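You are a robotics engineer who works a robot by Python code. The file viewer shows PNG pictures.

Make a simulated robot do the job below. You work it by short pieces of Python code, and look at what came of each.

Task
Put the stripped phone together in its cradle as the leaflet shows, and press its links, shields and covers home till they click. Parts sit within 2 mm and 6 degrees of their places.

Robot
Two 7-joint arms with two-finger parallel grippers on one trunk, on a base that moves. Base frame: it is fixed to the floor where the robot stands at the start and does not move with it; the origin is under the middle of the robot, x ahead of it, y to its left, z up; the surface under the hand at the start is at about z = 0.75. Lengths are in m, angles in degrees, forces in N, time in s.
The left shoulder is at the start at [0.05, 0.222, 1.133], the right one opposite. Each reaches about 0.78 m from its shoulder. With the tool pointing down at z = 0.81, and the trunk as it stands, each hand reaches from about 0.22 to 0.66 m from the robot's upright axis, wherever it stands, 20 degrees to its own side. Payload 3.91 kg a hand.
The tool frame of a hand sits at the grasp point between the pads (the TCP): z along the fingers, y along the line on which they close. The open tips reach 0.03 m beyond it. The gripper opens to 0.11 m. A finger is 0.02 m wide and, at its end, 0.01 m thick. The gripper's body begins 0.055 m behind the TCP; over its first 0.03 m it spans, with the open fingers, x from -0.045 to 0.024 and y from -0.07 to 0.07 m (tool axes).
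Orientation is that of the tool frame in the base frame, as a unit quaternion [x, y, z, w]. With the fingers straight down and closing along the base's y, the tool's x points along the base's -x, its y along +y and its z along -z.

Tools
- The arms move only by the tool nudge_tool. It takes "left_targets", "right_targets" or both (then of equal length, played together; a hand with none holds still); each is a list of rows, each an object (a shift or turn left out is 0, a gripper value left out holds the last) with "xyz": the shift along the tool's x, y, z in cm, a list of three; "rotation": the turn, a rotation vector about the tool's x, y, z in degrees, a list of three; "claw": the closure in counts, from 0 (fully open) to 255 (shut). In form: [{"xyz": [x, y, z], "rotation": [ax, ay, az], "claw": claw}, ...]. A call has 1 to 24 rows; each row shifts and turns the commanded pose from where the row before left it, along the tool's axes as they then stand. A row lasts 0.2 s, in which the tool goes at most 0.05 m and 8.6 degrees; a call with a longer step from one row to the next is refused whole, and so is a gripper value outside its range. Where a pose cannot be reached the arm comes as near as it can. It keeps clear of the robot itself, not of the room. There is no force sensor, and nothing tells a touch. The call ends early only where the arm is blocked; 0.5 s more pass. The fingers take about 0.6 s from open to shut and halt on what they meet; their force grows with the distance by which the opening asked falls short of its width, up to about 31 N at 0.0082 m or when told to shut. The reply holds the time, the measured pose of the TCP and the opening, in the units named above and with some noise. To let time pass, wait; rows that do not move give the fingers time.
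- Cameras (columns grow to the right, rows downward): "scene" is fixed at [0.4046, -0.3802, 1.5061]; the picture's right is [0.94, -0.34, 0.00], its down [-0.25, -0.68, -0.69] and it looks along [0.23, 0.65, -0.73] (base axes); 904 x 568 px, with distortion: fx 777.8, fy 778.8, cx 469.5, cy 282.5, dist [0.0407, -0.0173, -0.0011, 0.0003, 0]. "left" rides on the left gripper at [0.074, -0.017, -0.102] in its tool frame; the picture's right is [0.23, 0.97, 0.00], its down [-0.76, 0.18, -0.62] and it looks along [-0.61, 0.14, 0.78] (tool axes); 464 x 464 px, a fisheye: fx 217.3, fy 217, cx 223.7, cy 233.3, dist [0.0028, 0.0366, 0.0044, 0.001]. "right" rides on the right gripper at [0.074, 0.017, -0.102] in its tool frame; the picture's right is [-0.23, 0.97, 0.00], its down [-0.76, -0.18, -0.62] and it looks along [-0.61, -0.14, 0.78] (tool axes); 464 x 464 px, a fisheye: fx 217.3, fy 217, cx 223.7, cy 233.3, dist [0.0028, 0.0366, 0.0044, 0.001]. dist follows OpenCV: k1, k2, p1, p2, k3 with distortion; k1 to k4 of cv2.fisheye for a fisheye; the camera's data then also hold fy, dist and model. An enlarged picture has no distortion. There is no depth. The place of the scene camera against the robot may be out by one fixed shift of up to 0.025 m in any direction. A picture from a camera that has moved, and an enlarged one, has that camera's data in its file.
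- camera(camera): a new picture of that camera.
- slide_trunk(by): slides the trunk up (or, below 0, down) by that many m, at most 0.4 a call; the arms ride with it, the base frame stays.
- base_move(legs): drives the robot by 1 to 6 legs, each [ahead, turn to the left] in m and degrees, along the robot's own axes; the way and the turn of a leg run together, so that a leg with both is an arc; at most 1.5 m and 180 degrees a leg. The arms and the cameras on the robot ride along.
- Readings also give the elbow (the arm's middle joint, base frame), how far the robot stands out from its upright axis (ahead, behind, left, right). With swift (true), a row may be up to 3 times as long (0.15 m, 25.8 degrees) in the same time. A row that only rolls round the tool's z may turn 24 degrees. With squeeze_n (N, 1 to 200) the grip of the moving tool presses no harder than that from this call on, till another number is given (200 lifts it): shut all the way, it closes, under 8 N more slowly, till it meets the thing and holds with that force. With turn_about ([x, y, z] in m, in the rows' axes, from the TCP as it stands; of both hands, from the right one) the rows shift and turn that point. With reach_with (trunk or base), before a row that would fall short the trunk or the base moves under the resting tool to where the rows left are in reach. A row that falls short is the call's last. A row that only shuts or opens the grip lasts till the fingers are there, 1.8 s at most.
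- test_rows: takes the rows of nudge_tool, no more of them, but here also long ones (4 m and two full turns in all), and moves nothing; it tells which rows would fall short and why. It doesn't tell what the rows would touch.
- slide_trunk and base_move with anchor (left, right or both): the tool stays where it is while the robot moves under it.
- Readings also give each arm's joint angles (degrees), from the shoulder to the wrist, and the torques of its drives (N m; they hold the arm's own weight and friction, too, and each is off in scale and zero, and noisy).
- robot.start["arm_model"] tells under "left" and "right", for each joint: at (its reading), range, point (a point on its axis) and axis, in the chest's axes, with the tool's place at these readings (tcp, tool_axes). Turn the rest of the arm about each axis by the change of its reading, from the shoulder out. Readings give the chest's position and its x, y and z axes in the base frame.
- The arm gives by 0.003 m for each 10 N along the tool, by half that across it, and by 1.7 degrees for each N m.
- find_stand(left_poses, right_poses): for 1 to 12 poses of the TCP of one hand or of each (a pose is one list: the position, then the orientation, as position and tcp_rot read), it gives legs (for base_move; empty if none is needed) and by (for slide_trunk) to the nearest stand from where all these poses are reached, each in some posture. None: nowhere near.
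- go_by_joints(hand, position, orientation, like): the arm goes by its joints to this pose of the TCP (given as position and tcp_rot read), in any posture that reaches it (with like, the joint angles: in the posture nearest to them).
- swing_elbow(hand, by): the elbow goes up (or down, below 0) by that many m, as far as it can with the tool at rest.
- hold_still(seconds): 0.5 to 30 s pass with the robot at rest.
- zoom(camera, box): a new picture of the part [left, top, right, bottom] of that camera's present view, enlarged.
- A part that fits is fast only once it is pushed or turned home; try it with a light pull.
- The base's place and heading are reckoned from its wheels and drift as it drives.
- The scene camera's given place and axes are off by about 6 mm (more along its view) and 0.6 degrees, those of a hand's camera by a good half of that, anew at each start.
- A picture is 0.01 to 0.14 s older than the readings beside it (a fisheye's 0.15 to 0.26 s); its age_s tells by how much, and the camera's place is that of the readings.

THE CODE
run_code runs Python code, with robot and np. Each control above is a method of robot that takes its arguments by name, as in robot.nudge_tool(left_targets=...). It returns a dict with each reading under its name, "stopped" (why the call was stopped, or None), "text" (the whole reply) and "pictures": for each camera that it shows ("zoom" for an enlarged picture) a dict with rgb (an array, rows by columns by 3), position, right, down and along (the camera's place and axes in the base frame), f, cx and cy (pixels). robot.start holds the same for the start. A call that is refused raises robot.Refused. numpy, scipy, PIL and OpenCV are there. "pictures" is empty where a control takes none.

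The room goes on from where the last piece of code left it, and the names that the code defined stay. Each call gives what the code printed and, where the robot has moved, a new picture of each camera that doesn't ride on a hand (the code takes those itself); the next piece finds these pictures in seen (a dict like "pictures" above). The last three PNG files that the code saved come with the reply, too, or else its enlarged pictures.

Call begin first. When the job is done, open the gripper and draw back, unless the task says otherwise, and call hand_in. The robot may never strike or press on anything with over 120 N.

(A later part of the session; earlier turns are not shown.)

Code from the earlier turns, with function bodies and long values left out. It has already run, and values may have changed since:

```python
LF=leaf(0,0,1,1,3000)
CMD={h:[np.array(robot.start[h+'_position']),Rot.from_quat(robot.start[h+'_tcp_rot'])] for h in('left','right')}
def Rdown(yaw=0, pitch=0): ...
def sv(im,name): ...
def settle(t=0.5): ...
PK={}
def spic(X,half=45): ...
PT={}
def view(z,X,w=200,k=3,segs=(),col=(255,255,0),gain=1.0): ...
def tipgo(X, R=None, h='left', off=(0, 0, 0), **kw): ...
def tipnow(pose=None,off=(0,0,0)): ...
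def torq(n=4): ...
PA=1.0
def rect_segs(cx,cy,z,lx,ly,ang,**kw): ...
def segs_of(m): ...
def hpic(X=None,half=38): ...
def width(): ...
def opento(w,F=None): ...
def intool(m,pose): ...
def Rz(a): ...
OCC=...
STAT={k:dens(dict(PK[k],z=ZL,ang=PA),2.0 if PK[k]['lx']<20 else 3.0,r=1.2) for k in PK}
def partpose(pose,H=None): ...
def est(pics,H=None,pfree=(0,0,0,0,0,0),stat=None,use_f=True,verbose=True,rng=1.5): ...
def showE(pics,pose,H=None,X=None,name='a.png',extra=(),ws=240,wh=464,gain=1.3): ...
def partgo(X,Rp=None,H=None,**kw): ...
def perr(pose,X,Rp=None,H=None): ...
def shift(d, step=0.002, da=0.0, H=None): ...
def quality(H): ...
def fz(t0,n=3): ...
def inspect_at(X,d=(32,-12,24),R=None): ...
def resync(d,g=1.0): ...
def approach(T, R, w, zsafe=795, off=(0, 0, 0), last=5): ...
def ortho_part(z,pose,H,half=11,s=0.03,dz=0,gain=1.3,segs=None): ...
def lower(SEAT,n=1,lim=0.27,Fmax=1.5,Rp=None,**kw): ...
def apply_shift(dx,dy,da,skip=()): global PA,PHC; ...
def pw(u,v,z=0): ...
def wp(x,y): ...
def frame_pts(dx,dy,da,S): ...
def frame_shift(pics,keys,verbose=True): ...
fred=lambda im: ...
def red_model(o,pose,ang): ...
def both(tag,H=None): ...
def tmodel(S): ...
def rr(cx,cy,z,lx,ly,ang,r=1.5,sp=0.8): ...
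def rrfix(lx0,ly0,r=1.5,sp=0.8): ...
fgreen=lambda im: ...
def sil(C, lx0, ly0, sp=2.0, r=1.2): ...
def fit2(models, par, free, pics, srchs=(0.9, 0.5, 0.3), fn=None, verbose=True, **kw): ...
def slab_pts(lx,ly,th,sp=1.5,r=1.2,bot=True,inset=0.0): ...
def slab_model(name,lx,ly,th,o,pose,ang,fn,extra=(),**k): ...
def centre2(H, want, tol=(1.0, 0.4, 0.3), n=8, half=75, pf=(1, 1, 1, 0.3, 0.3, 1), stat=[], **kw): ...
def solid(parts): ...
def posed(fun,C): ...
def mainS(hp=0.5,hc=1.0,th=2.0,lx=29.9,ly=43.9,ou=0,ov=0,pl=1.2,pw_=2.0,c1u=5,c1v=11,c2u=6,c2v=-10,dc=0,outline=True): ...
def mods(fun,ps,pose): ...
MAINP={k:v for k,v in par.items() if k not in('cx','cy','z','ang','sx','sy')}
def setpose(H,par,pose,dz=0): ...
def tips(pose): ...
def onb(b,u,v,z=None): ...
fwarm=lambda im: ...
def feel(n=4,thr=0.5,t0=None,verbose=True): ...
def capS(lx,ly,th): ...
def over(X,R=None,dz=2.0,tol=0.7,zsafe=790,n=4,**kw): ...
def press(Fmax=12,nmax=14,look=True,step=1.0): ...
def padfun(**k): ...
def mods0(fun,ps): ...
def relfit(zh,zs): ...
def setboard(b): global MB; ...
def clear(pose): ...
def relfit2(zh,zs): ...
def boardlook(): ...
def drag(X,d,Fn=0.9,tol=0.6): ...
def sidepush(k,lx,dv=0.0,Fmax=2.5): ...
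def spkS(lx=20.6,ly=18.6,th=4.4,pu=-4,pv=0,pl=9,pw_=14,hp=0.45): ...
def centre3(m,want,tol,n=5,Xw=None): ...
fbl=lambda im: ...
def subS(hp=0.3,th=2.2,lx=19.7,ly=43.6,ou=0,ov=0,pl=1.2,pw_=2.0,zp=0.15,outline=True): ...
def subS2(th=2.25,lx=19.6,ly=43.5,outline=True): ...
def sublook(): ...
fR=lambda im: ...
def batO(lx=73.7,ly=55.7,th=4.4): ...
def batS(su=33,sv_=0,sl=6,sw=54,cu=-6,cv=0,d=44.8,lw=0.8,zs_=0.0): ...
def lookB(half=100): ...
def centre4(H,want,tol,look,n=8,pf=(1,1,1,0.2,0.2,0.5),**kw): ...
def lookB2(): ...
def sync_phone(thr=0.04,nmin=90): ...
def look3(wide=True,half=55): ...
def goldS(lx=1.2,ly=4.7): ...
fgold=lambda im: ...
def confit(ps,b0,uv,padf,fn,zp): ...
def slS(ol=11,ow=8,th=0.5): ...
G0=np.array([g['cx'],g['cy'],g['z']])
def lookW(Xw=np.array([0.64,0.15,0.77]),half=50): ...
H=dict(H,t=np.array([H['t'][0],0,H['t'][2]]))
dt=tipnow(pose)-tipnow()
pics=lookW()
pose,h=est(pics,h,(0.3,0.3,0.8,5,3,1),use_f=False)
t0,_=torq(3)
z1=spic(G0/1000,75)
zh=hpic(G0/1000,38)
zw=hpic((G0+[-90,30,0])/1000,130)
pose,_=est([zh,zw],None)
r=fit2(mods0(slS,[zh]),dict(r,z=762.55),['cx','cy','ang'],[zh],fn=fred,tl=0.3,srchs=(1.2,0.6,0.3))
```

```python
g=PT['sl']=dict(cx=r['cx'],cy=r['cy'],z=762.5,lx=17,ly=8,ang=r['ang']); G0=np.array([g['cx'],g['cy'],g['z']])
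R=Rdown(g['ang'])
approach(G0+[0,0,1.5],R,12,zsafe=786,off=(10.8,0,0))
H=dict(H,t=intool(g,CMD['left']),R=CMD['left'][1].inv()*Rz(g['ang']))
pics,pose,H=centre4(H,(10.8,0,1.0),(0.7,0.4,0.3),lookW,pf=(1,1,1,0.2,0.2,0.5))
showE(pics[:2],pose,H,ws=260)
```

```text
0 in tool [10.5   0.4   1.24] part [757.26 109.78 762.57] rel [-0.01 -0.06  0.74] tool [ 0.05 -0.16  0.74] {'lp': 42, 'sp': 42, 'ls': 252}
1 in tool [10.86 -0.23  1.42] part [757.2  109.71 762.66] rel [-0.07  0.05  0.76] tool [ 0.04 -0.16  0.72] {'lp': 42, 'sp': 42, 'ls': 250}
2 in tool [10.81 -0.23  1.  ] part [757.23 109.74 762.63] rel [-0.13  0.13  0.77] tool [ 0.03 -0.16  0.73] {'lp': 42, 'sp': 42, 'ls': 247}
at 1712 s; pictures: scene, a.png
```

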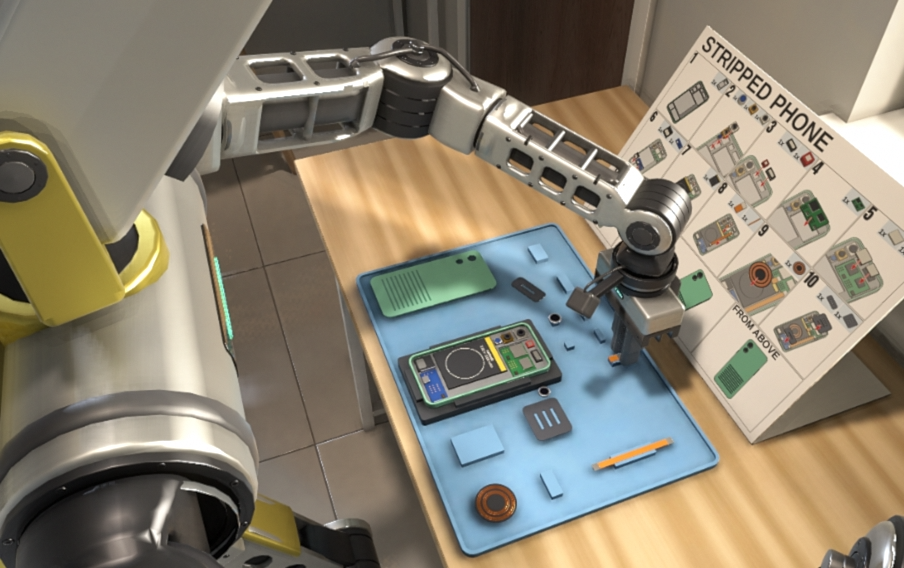

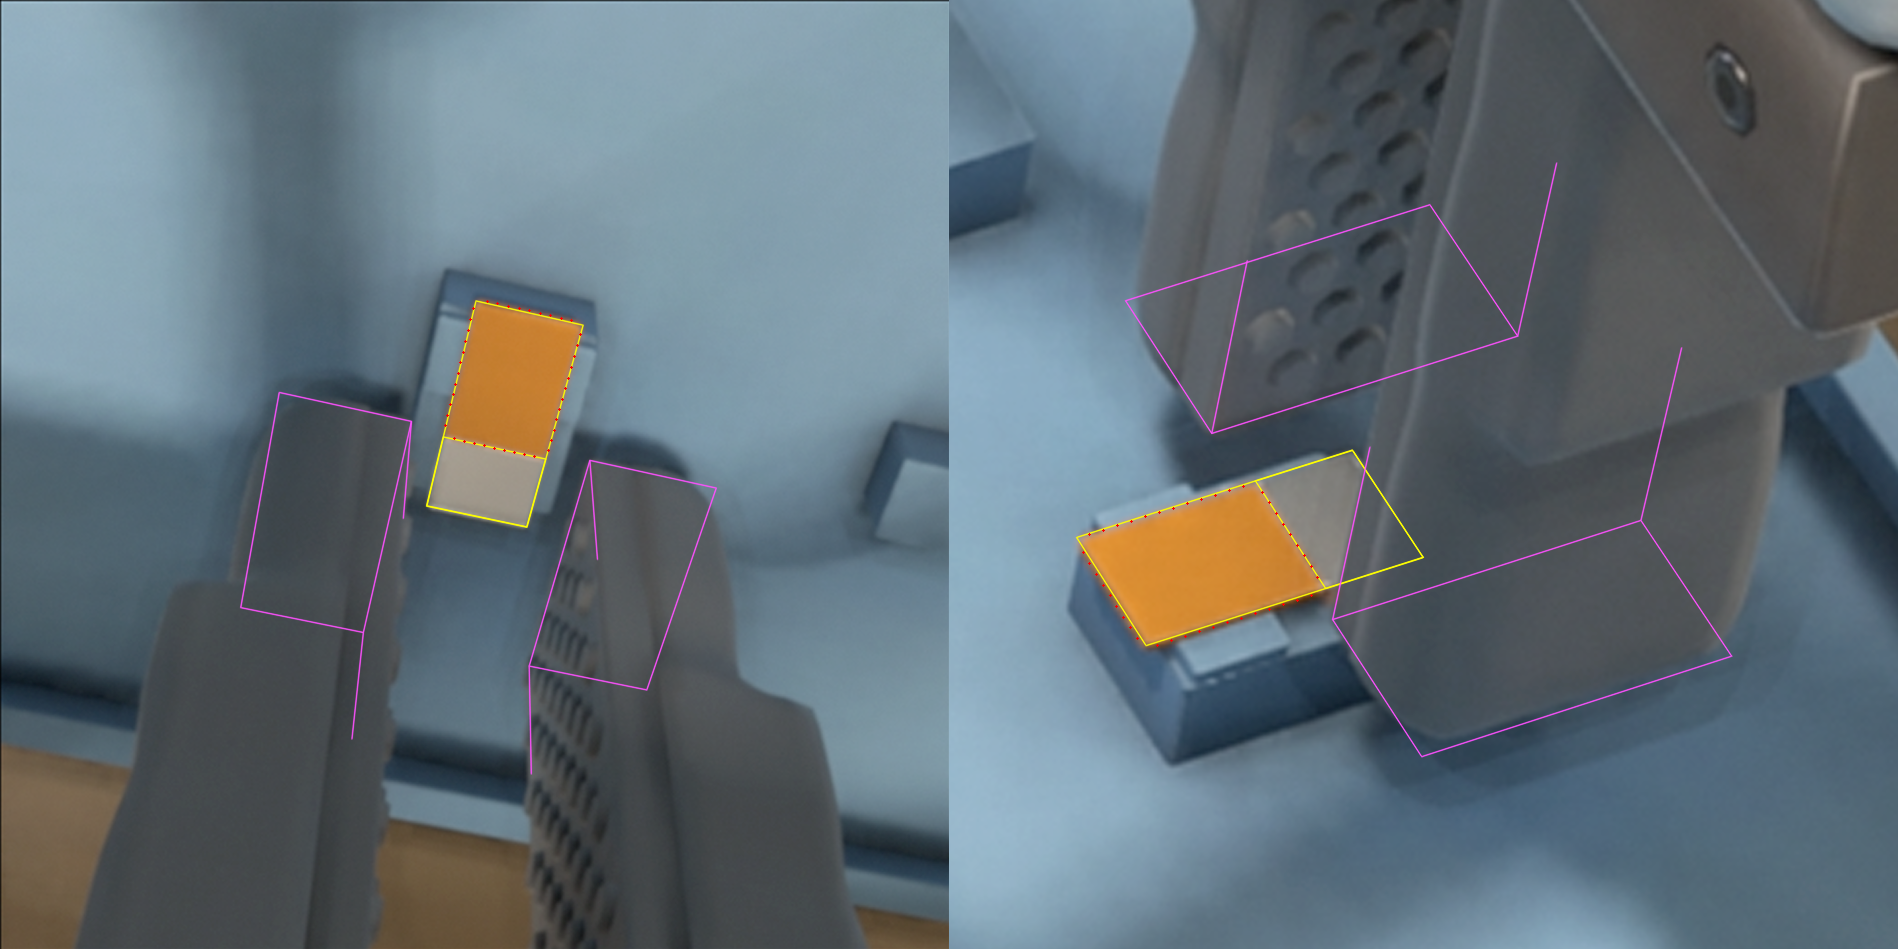

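```python
shift([0,0,-1.0]); shift([0,0,-1.0]); settle()
print(opento(8-3.0,1))
H=dict(H,t=np.array([H['t'][0],0,H['t'][2]-2]))
pics=lookW(); pose,h=est(pics,H,(0.5,0.4,0.8,3,3,1),use_f=False); print(partpose(pose,h)[0],np.degrees(partpose(pose,h)[1].as_rotvec()),tipnow(pose),quality(h))
showE(pics[:2],pose,h,ws=260)
```

```text
7.3
  dtip [-0.01  0.2  -0.16] sd [0.04 0.1  0.11] drot [ 0.03 -0.08 -0.04] [('lp', 41, 0.03), ('sp', 39, 0.02), ('ls', 251, 0.12), ('lp', 23, 0.14)]
  part in tool [10.7  -0.07 -0.87] dR [ 0.6   0.6  -0.16] sd [0.07 0.04 0.17 0.73 0.53 0.39]
[757.32 109.97 762.37] [-0.72  0.82  1.05] [768.02 110.2  761.52] {'lp': 41, 'sp': 39, 'ls': 251}
at 1716 s; pictures: scene, a.png
```

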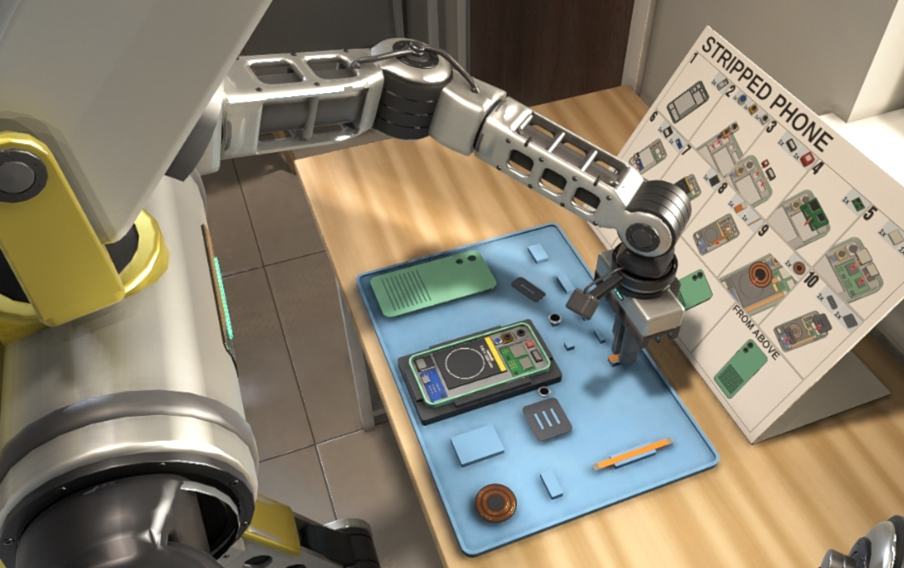

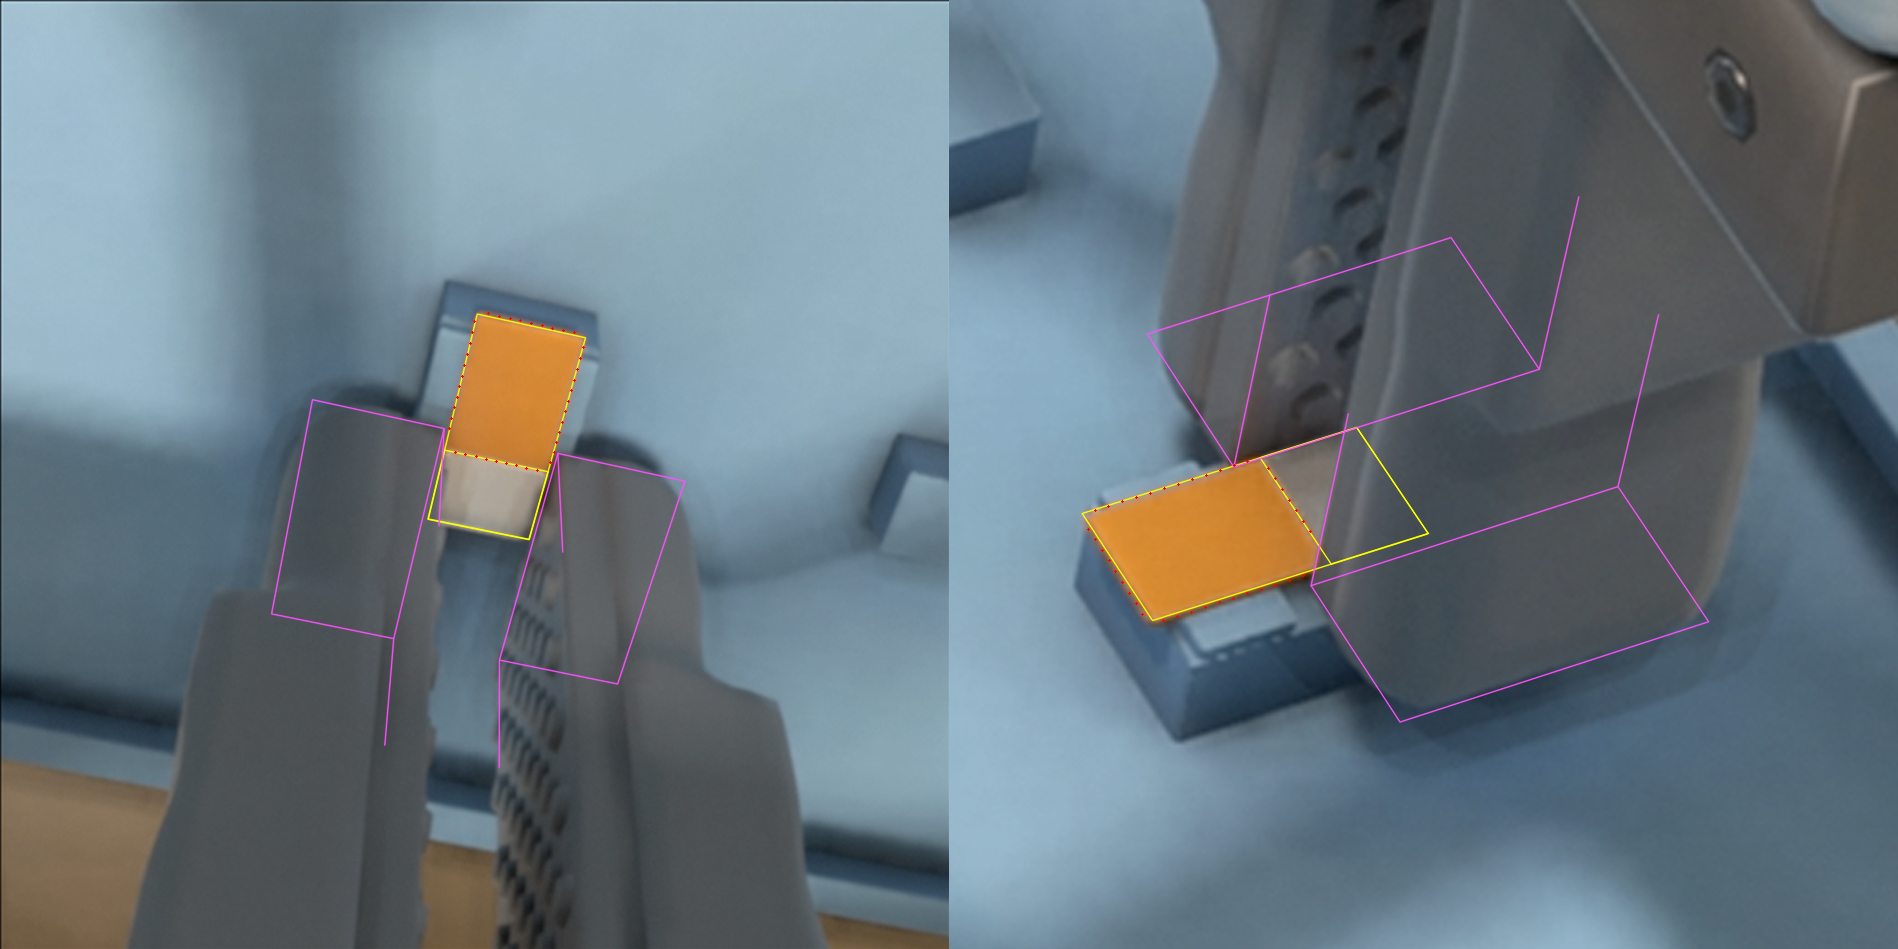

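```python
HELD=dict(h,R=Rdown(0).inv())
shift([0,0,4],0.001); settle(); pics=lookW(); pose,h=est(pics,HELD,(0.4,0.2,0.5,2,2,0.5),use_f=False); print(partpose(pose,h)[0],np.degrees(partpose(pose,h)[1].as_rotvec()),quality(h))
assert partpose(pose,h)[0][2]>765
tipgo(np.r_[tipnow()[:2],790],step=0.005)
sync_phone()
m=dict(onb(PK['MB'],-15.5,6,773.3),lx=17,ly=8); SEAT=np.array([m['cx'],m['cy'],m['z']]); RP=Rz(m['ang']); print(SEAT)
partgo(SEAT+[0,0,18],RP,step=0.01); partgo(SEAT+[0,0,4.5],RP,step=0.003); settle(); print(width())
pics=look3(True,55); pose,h=est(pics,HELD,(0.4,0.2,0.5,2,2,0.7),use_f=False); print(perr(pose,SEAT,RP,h),tipnow(pose),quality(h))
showE(pics[:2],pose,h,ws=300,extra=[m])
```

```text
dtip [-0.08  0.19  0.39] sd [0.04 0.1  0.11] drot [ 0.02 -0.15 -0.15] [('lp', 41, 0.03), ('sp', 39, 0.02), ('ls', 249, 0.1), ('lp', 20, 0.14)]
  part in tool [10.76 -0.05 -1.05] dR [ 0.59  0.88 -0.11] sd [0.08 0.05 0.17 0.73 0.53 0.33]
[757.2  109.99 767.09] [-0.56  0.72  0.86] {'lp': 41, 'sp': 39, 'ls': 249}
{'dx': -0.0, 'dy': -0.02, 'da': 0.0} n 247 med 0.005
[626.88 147.8  773.3 ]
7.3
  dtip [ 0.61  0.42 -0.17] sd [0.02 0.02 0.05] drot [-0.01  0.19 -0.22] [('ls', 160, 0.08), ('lp', 41, 0.04), ('sp', 37, 0.03), ('ls', 315, 0.09), ('lp', 38, 0.1)]
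  part in tool [10.85 -0.06 -1.19] dR [-0.11  2.54 -0.43] sd [0.05 0.05 0.1  0.76 0.53 0.36]
(array([0.46, 0.49, 4.64]), array([0.07, 2.72, 0.24])) [638.18 148.51 776.71] {'ls': 315, 'lp': 41, 'sp': 37}
at 1724 s; pictures: scene, a.png
```

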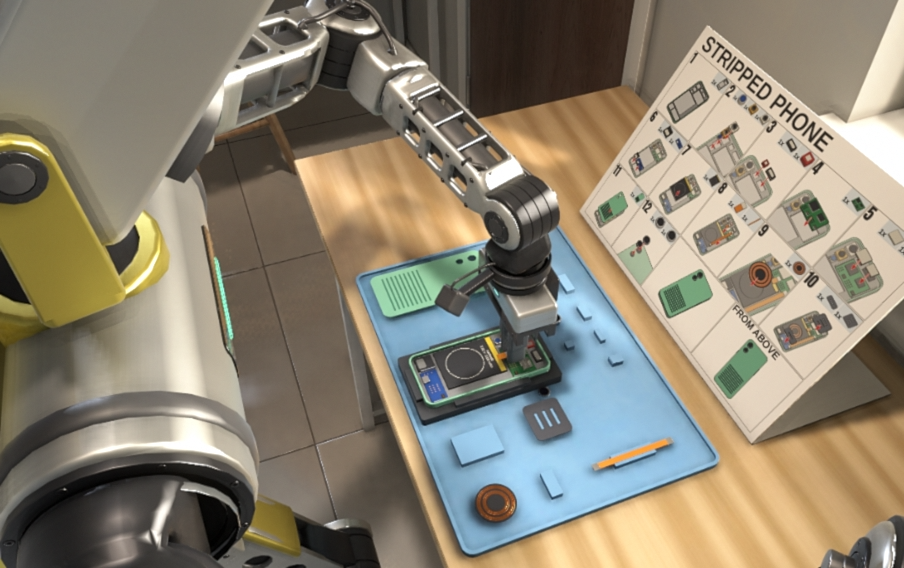

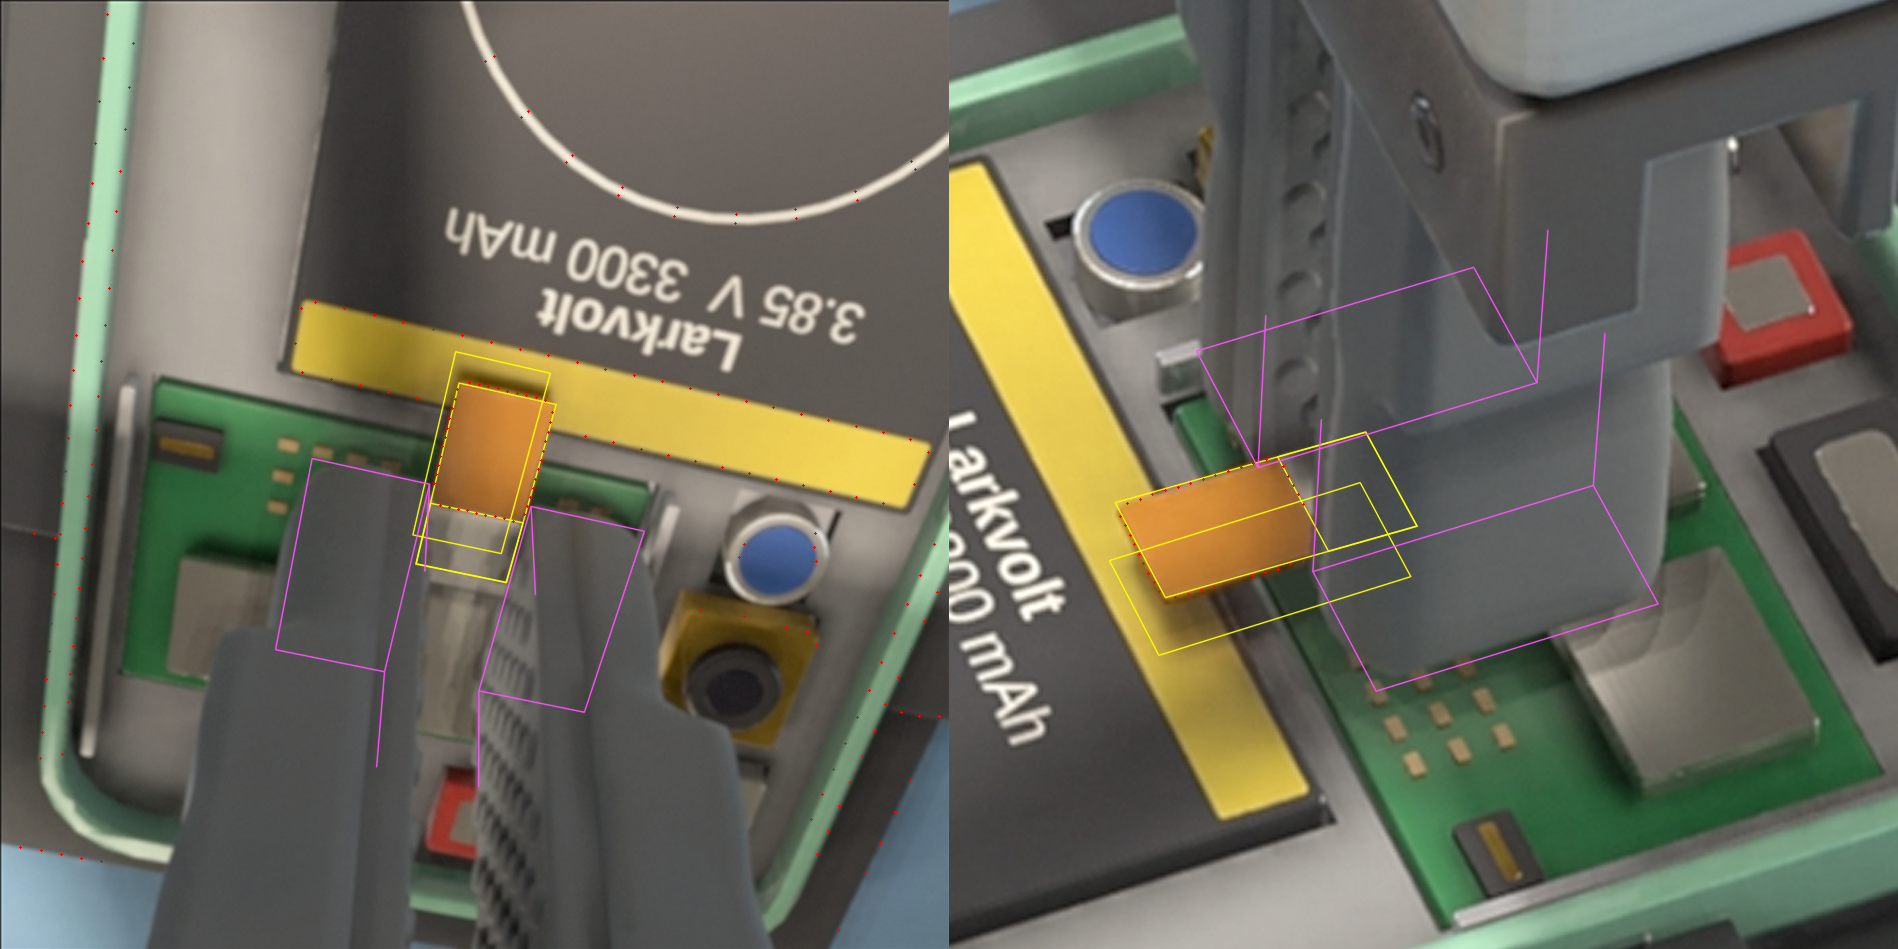

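```python
HELD=dict(HELD,t=h['t'])
good,F,pics,pose=lower(SEAT,3,lim=0.7,Fmax=0.6,Rp=RP,rng=1.2); print(good,tips(pose))
SLP=dict(ol=r['ol'],ow=r['ow'],th=0.4)
def sllook():
    Xb=np.array([632,143,772.5]); tipgo(np.r_[tipnow()[:2],max(795,tipnow()[2])],step=0.005); zh,zs,zw=inspect_at(Xb,d=(42,-18,28)); zh=hpic(Xb/1000,50); zh['pose']=zw['pose']
    pf=lambda **k:solid([(u,v,0,MAINP['hp'],MAINP['pl'],MAINP['pw_'],1,(1,2),0.55) for u in(-6,-9,-12) for v in(18,15,-4,-7,-10)])
    b=fit2(mods0(pf,[zh,zs]),dict(cx=PK['MB']['cx'],cy=PK['MB']['cy'],z=771.15,ang=PA,sx=0,sy=0),['cx','cy','z','ang'],[zh,zs],srchs=(0.6,0.4,0.3),fn=fgreen,tl=0.2)
    q=fit2(mods0(slS,[zh,zs]),dict(onb(b,-15.5,6,773.3),sx=0,sy=0,**SLP),['cx','cy','z','ang','sx','sy'],[zh,zs],fn=fred,tl=0.3,srchs=(1.0,0.5,0.3))
    print('  rel',Rz(-b['ang']).apply([q['cx']-b['cx'],q['cy']-b['cy'],q['z']-b['z']+0.45]).round(2),round(q['ang']-b['ang'],2))
    S=segs_of(dict(onb(b,-15.5,6,q['z']),lx=17,ly=8))
    sv(np.hstack([view(zh,Xb/1000,400,2.3,S,gain=1.3),view(zs,Xb/1000,240,3.833,S,gain=1.3)[:919]]),'a.png'); return b,q,(zh,zs)
if good:
    print(opento(11,3)); shift([0,0,2.0]); tipgo(np.r_[tipnow()[:2],795],step=0.005); opento(0,10); HELD=None
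    b,q,_=sllook()
```

```text
err [0.39 0.4  3.97] [-0.05  0.2  -0.23]
F [ 0.1  0.1 -0. ]
err [0.43 0.42 1.93] [-0.02  0.18 -0.21]
F [ 0.1  0.  -0.3]
err [0.41 0.43 1.95] [-0.03  0.19 -0.22]
F [ 0.1  0.1 -0. ]
True [773.99 773.99]
10.3
  dtip [ 0.15  0.44 -0.85] sd [0.02 0.04 0.08] drot [-0.03  0.05  0.07] [('ls', 112, 0.05), ('ls', 418, 0.08)]
{'cx': 642.62, 'cy': 142.5, 'z': 771.09, 'ang': 1.08} n [90, 90] med 0.031
{'cx': 627.33, 'cy': 148.77, 'z': 773.67, 'ang': 2.52, 'sx': -1.71, 'sy': -1.03} n [33, 42] med 0.026
  rel [-15.17   6.56   3.03] 1.44
at 1743 s; pictures: scene, a.png
```

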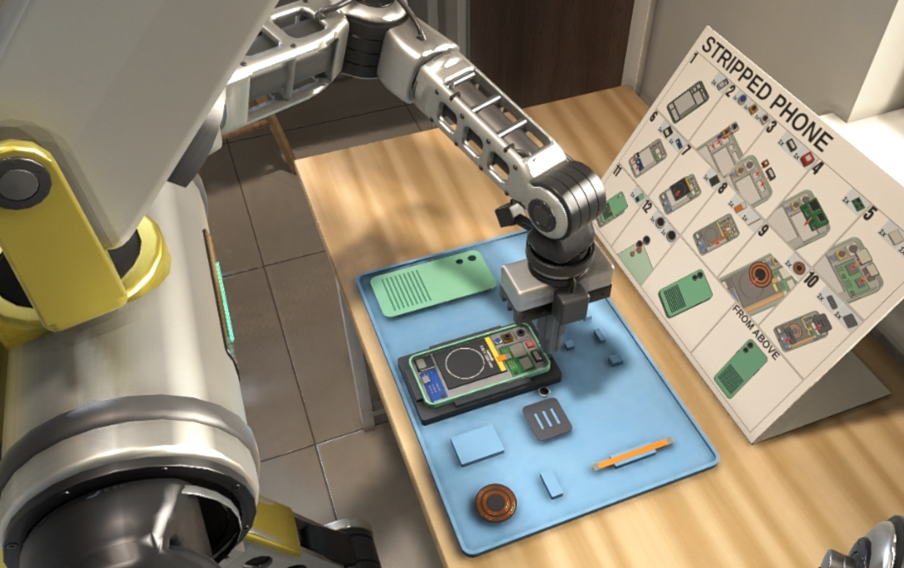

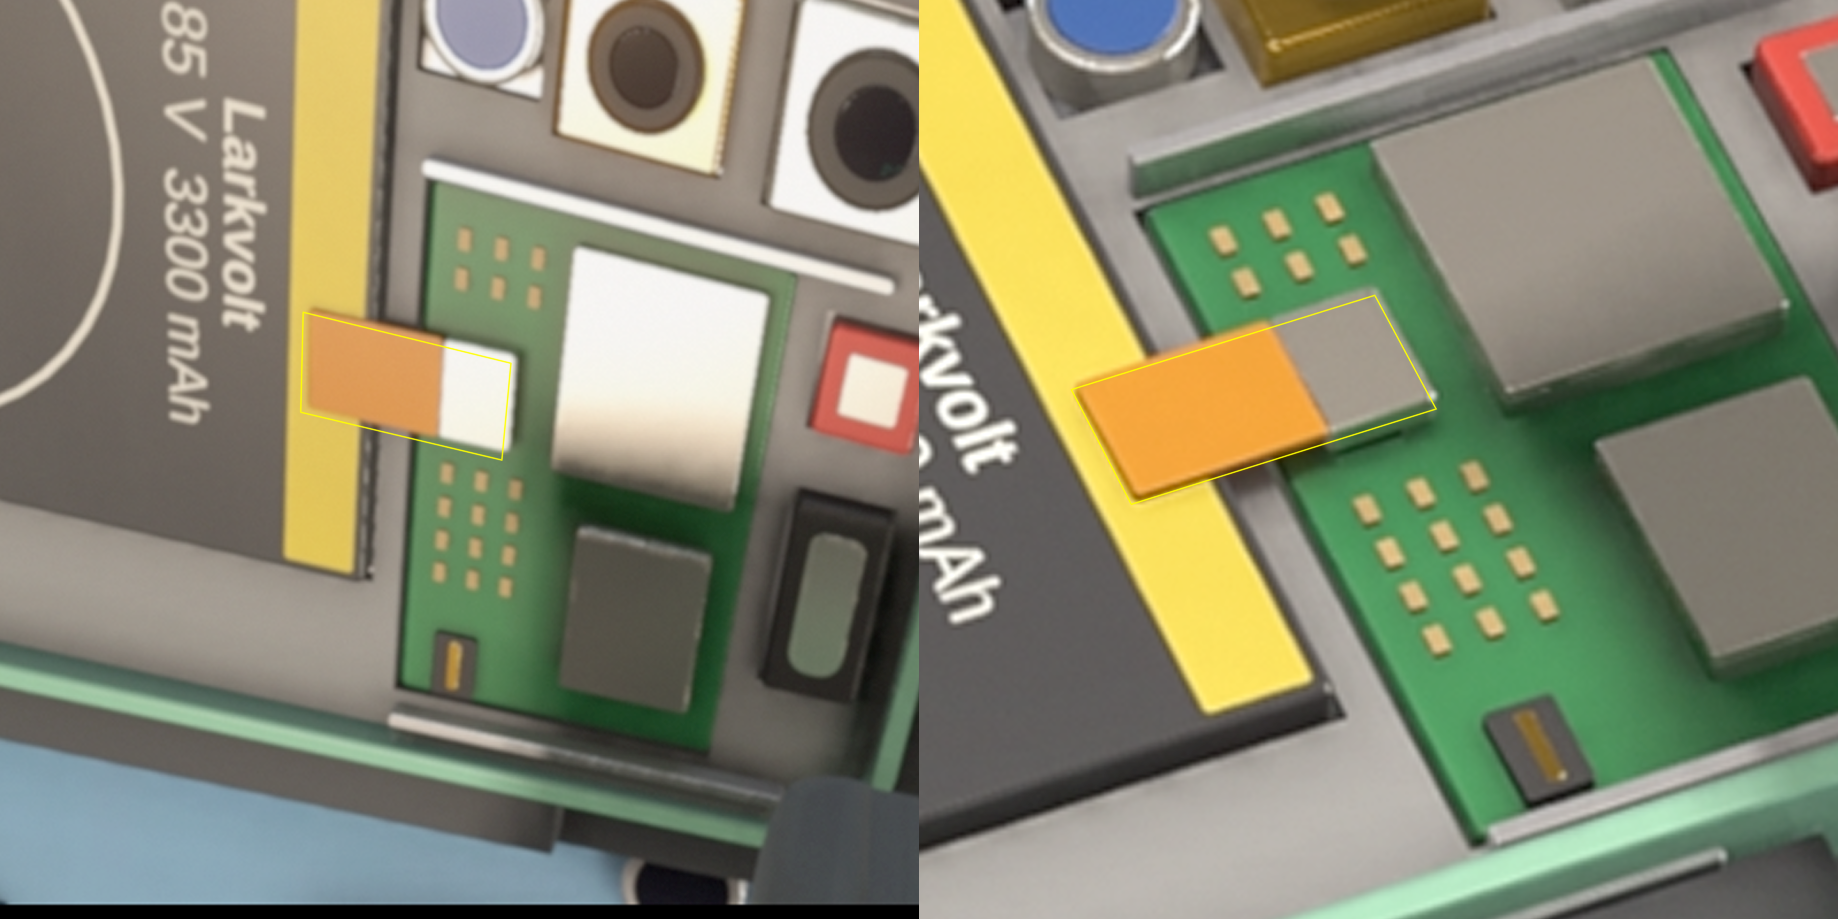

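```python
sync_phone(); print(PK['main']['cx'],PK['main']['cy'])
setboard(b); STAT.pop('mpads')
X=onb(PK['MB'],-13.6,6.0,773.7); X=np.array([X['cx'],X['cy'],X['z']])
pics,pose=over(X,dz=1.6,tol=0.6)
t0,_=torq(4); seq=[]
for i in range(10):
    shift([0,0,-1.0]); F=fz(t0,2); z=spic(X/1000,75); seq.append(z)
    bb=fit2(mods0(lambda **k:solid([(u,v,0,MAINP['hp'],MAINP['pl'],MAINP['pw_'],1,(1,2),0.55) for u in(-6,-9,-12) for v in(-7,-10)]),[z]),dict(cx=b['cx'],cy=b['cy'],z=771.15,ang=PA,sx=0,sy=0),['cx','cy'],[z],srchs=(0.6,0.4,0.3),fn=fgreen,tl=0.2,verbose=False)
    print('cmd %.1f'%tipnow()[2],'F',F.round(1),'board',round(bb['cx'],2),round(bb['cy'],2))
    if F[2]>14: break
robot.hold_still(seconds=1.0)
tipgo(np.r_[tipnow()[:2],778],step=0.002)
b,q,_=sllook(); sync_phone()
```

```text
{'dx': 0.0, 'dy': -0.0, 'da': 0.0} n 189 med 0.005
642.2904119733854 142.15262829410625
  dtip [ 0.27  0.53 -0.98] sd [0.02 0.02 0.05] drot [-0.11 -0.02  0.07] [('ls', 205, 0.09), ('ls', 357, 0.11)]
over err [ 0.22  0.54 -1.  ]
over err [-0.07 -0.52  0.19]
cmd 774.5 F [ 0.   0.1 -0.2] board 642.59 142.46
cmd 773.5 F [0.1 0.3 0.6] board 642.56 142.38
cmd 772.5 F [-1.2 -0.8  3.1] board 642.63 142.48
cmd 771.5 F [-1.2 -1.   4.5] board 642.73 142.55
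cmd 770.5 F [-1.7 -0.5  6.8] board 642.74 142.56
cmd 769.5 F [-3.  -0.   8.7] board 642.76 142.56
cmd 768.5 F [-3.4  0.3 10.9] board 642.76 142.55
cmd 767.5 F [-3.7  0.8 13.4] board 642.78 142.52
cmd 766.5 F [-4.3  1.3 15.7] board 642.75 142.42
  dtip [-0.13 -0.6  -0.95] sd [0.02 0.04 0.08] drot [0.06 0.11 0.16] [('ls', 112, 0.05), ('ls', 430, 0.07)]
{'cx': 642.71, 'cy': 142.45, 'z': 771.33, 'ang': 1.03} n [90, 90] med 0.031
{'cx': 626.93, 'cy': 147.88, 'z': 773.93, 'ang': 2.44, 'sx': -1.52, 'sy': -1.01} n [42, 42] med 0.052
  rel [-15.68   5.72   3.05] 1.41
{'dx': 0.23, 'dy': 0.09, 'da': -0.04} n 191 med 0.004
at 1767 s; pictures: scene, a.png
```

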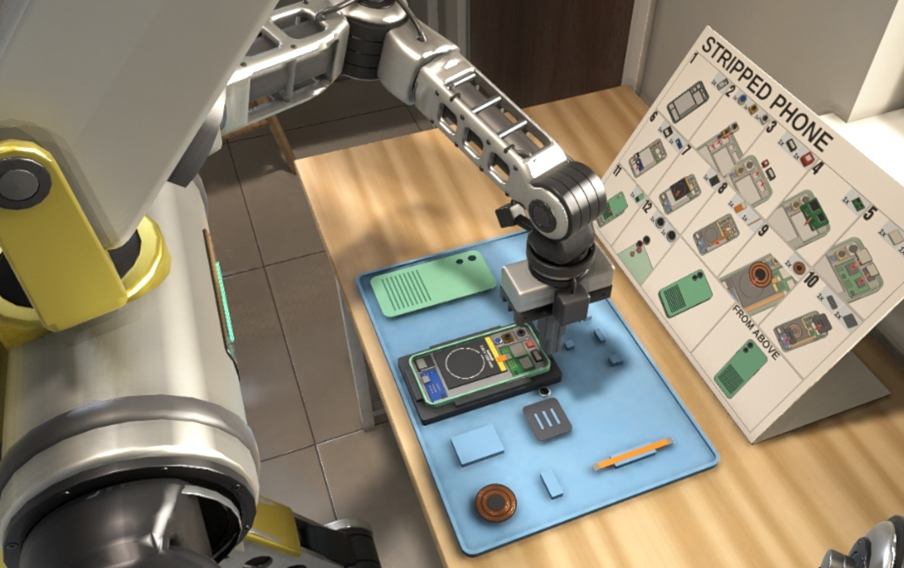

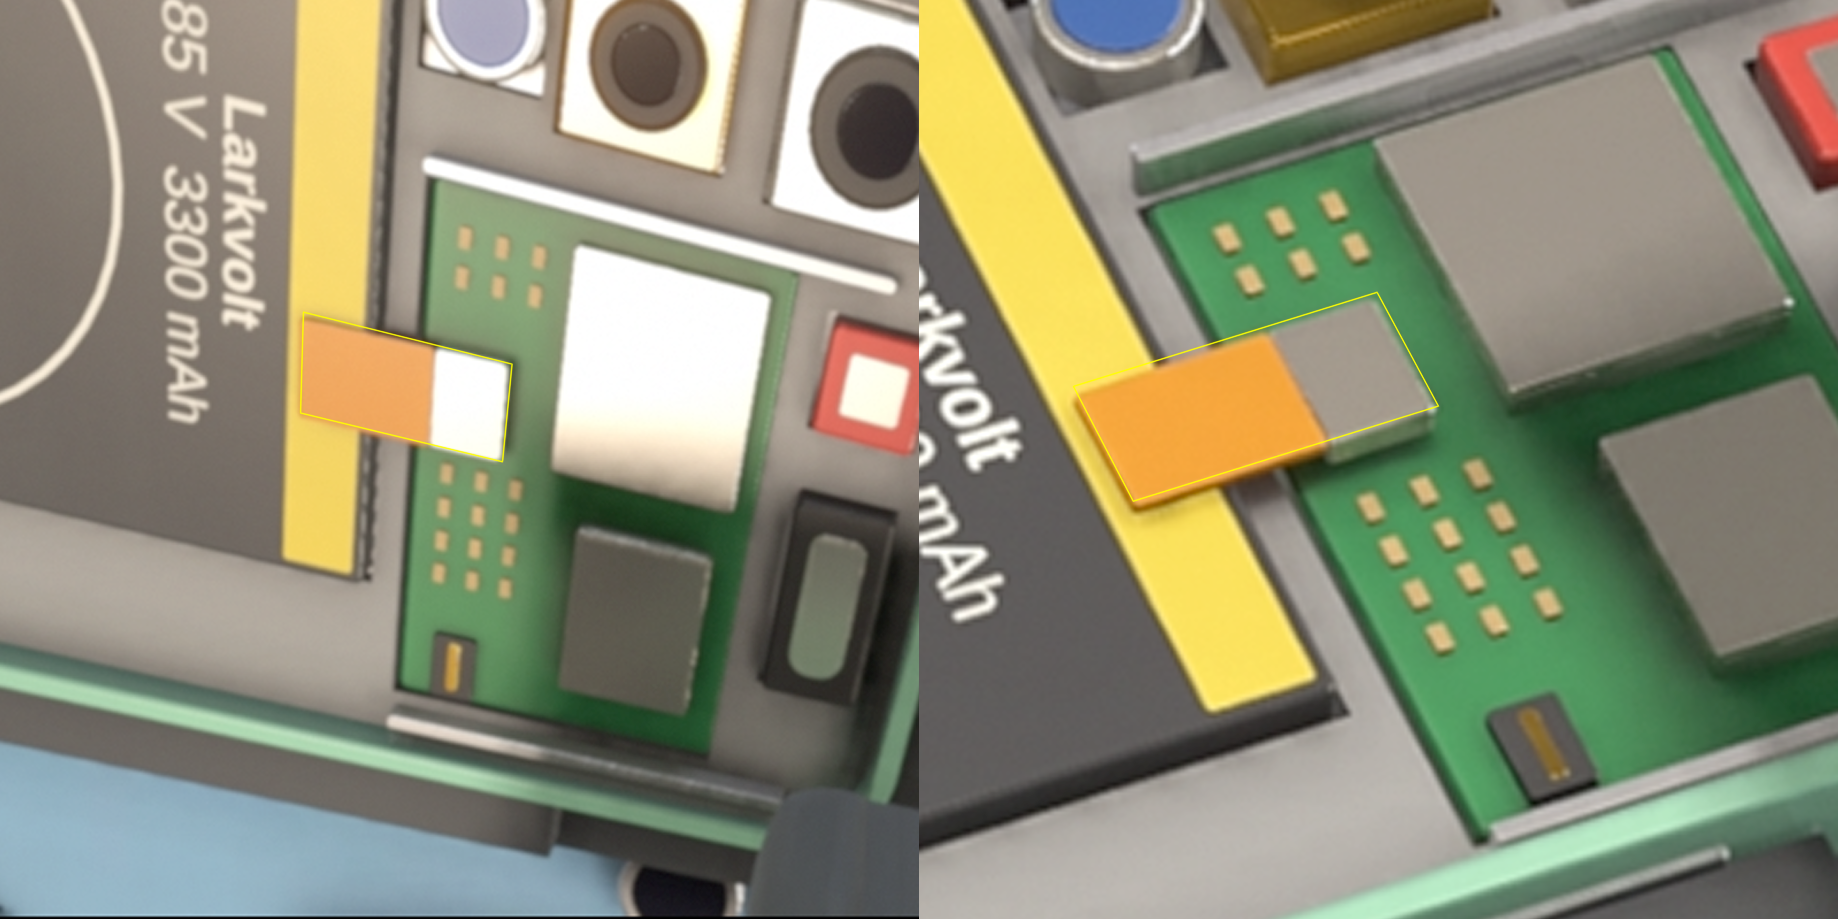

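```python
import inspect
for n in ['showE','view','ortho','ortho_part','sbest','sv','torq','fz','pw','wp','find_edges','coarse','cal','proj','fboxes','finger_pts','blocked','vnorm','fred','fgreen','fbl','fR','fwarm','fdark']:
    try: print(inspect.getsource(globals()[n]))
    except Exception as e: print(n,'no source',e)
print(type(LF), getattr(LF,'shape',None))
from PIL import Image
Image.fromarray(np.asarray(LF).astype(np.uint8)).save('lf.png')
print(list(STAT.keys()), list(OCC.keys()), {k:v for k,v in PK.items()})
```

```text
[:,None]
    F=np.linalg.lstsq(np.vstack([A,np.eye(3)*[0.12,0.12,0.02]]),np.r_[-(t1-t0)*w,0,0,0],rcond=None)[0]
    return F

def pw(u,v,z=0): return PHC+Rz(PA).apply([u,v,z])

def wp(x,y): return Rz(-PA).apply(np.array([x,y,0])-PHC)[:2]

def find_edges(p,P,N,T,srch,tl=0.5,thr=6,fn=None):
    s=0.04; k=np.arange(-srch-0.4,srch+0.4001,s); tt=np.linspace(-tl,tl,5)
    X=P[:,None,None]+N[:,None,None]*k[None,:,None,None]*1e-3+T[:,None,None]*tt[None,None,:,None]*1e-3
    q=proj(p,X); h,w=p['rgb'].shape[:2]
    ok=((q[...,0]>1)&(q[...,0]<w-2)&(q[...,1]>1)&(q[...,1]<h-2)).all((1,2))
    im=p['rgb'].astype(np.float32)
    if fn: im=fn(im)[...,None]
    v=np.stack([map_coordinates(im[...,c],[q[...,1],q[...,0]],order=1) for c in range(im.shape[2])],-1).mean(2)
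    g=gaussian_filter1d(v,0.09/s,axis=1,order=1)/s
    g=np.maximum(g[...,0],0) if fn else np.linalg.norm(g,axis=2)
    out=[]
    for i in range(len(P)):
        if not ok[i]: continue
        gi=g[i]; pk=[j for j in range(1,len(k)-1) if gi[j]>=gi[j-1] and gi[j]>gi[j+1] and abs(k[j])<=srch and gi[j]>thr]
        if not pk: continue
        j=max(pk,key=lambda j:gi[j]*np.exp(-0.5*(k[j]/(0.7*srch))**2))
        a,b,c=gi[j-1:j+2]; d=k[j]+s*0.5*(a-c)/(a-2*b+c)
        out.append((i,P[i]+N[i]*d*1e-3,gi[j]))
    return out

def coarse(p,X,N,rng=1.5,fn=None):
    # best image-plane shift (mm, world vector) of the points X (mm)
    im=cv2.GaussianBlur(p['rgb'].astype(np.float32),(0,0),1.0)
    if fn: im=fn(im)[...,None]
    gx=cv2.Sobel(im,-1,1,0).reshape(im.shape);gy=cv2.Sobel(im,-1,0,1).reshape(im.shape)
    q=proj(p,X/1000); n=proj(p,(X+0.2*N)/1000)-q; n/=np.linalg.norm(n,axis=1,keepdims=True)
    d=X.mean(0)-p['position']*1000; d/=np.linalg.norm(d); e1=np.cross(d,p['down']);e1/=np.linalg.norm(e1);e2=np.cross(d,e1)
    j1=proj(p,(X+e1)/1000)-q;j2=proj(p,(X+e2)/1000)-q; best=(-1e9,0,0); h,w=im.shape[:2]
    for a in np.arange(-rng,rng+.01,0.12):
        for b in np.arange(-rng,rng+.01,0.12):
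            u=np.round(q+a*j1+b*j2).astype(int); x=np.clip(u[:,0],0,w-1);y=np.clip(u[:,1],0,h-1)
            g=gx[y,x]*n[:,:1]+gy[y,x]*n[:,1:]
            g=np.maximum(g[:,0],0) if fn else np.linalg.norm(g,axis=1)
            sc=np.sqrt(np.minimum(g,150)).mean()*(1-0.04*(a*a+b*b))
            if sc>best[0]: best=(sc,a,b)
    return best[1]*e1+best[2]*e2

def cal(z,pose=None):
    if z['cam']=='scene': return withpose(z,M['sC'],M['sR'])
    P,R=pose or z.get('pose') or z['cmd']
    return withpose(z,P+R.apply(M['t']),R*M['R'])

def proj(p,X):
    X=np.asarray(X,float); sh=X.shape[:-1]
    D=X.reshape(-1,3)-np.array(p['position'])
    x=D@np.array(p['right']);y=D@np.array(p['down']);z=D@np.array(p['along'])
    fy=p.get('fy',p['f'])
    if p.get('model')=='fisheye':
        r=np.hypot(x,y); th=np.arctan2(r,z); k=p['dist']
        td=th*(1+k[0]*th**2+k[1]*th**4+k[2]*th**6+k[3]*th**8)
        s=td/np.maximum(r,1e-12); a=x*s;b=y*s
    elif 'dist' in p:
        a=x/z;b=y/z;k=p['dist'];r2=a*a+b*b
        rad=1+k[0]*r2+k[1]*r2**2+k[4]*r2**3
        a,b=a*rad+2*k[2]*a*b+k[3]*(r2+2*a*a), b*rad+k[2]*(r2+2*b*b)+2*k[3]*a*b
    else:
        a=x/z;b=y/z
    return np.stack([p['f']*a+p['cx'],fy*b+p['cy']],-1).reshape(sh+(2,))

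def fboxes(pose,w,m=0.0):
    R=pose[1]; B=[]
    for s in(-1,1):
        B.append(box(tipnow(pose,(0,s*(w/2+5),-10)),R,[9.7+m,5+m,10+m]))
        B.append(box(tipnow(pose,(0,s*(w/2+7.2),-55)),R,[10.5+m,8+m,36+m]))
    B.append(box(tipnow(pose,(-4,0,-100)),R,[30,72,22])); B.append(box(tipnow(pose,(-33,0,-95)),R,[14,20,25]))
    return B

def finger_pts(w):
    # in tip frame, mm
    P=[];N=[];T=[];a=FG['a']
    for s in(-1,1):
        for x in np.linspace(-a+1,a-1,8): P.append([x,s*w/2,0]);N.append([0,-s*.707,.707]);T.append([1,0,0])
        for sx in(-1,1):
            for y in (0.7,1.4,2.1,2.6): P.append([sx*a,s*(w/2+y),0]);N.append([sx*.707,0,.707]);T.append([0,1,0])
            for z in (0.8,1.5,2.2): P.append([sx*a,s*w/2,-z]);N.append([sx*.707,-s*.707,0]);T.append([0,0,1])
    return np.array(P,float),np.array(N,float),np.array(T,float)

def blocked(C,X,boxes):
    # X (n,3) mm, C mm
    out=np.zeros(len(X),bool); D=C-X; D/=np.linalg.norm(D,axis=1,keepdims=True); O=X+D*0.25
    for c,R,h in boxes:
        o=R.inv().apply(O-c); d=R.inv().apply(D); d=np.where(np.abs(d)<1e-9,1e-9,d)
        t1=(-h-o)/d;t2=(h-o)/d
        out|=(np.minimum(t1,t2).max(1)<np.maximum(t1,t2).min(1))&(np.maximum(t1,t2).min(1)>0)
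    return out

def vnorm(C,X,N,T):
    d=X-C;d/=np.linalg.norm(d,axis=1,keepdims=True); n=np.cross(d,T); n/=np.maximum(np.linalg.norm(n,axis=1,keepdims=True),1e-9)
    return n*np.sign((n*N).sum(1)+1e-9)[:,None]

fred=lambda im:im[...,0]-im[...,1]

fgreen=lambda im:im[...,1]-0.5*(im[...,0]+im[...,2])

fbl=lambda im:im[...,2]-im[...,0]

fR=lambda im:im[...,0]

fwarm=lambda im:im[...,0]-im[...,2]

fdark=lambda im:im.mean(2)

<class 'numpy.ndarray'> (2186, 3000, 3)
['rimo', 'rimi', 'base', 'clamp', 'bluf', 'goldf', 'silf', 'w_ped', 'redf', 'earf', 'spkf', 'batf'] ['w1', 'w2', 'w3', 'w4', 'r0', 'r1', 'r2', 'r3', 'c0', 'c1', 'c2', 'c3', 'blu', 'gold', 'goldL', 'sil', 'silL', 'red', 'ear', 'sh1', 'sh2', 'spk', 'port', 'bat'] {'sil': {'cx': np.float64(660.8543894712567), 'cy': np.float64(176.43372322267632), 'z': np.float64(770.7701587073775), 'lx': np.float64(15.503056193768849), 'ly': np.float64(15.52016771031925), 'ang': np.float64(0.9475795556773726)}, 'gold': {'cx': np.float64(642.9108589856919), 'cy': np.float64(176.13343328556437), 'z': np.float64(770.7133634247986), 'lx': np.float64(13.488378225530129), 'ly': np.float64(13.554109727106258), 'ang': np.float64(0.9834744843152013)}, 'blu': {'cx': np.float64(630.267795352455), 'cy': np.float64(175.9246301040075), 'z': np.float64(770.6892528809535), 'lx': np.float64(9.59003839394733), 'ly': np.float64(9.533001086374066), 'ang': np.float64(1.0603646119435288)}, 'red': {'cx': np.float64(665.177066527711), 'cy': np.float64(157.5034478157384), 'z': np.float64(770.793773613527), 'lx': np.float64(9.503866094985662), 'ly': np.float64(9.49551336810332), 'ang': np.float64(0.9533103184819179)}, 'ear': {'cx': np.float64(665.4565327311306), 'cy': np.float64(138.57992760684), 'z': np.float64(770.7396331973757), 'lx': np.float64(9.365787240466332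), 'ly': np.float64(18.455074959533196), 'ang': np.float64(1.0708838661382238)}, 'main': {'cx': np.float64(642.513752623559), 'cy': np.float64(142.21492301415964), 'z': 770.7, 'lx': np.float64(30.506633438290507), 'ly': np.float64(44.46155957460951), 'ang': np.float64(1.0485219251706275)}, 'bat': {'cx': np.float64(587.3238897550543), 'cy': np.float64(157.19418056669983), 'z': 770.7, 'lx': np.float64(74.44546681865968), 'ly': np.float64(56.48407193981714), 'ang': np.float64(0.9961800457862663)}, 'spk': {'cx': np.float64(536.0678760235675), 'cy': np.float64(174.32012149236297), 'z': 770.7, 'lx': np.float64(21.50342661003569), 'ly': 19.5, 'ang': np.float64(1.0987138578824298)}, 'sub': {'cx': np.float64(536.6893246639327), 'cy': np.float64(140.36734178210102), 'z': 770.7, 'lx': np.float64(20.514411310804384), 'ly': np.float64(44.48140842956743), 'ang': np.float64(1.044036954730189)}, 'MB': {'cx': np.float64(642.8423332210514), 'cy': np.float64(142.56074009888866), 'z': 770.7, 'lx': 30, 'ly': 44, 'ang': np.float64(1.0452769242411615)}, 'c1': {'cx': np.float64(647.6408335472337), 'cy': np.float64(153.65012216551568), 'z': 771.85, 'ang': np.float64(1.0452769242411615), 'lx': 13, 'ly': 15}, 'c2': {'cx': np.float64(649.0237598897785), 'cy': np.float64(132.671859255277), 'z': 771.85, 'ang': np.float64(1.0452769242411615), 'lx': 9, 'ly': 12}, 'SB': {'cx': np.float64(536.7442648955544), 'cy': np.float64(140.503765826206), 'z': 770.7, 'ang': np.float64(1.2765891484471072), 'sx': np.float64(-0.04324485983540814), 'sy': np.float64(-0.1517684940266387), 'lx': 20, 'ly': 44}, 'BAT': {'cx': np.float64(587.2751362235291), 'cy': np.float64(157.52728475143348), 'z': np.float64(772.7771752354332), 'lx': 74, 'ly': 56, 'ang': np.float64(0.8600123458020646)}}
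at 1767 s; pictures: none, as the robot has not moved
```

```python
Image.fromarray(np.asarray(LF).astype(np.uint8)).resize((1800,1312)).save('lf.png')
```

```text
at 1767 s; pictures: lf.png
```

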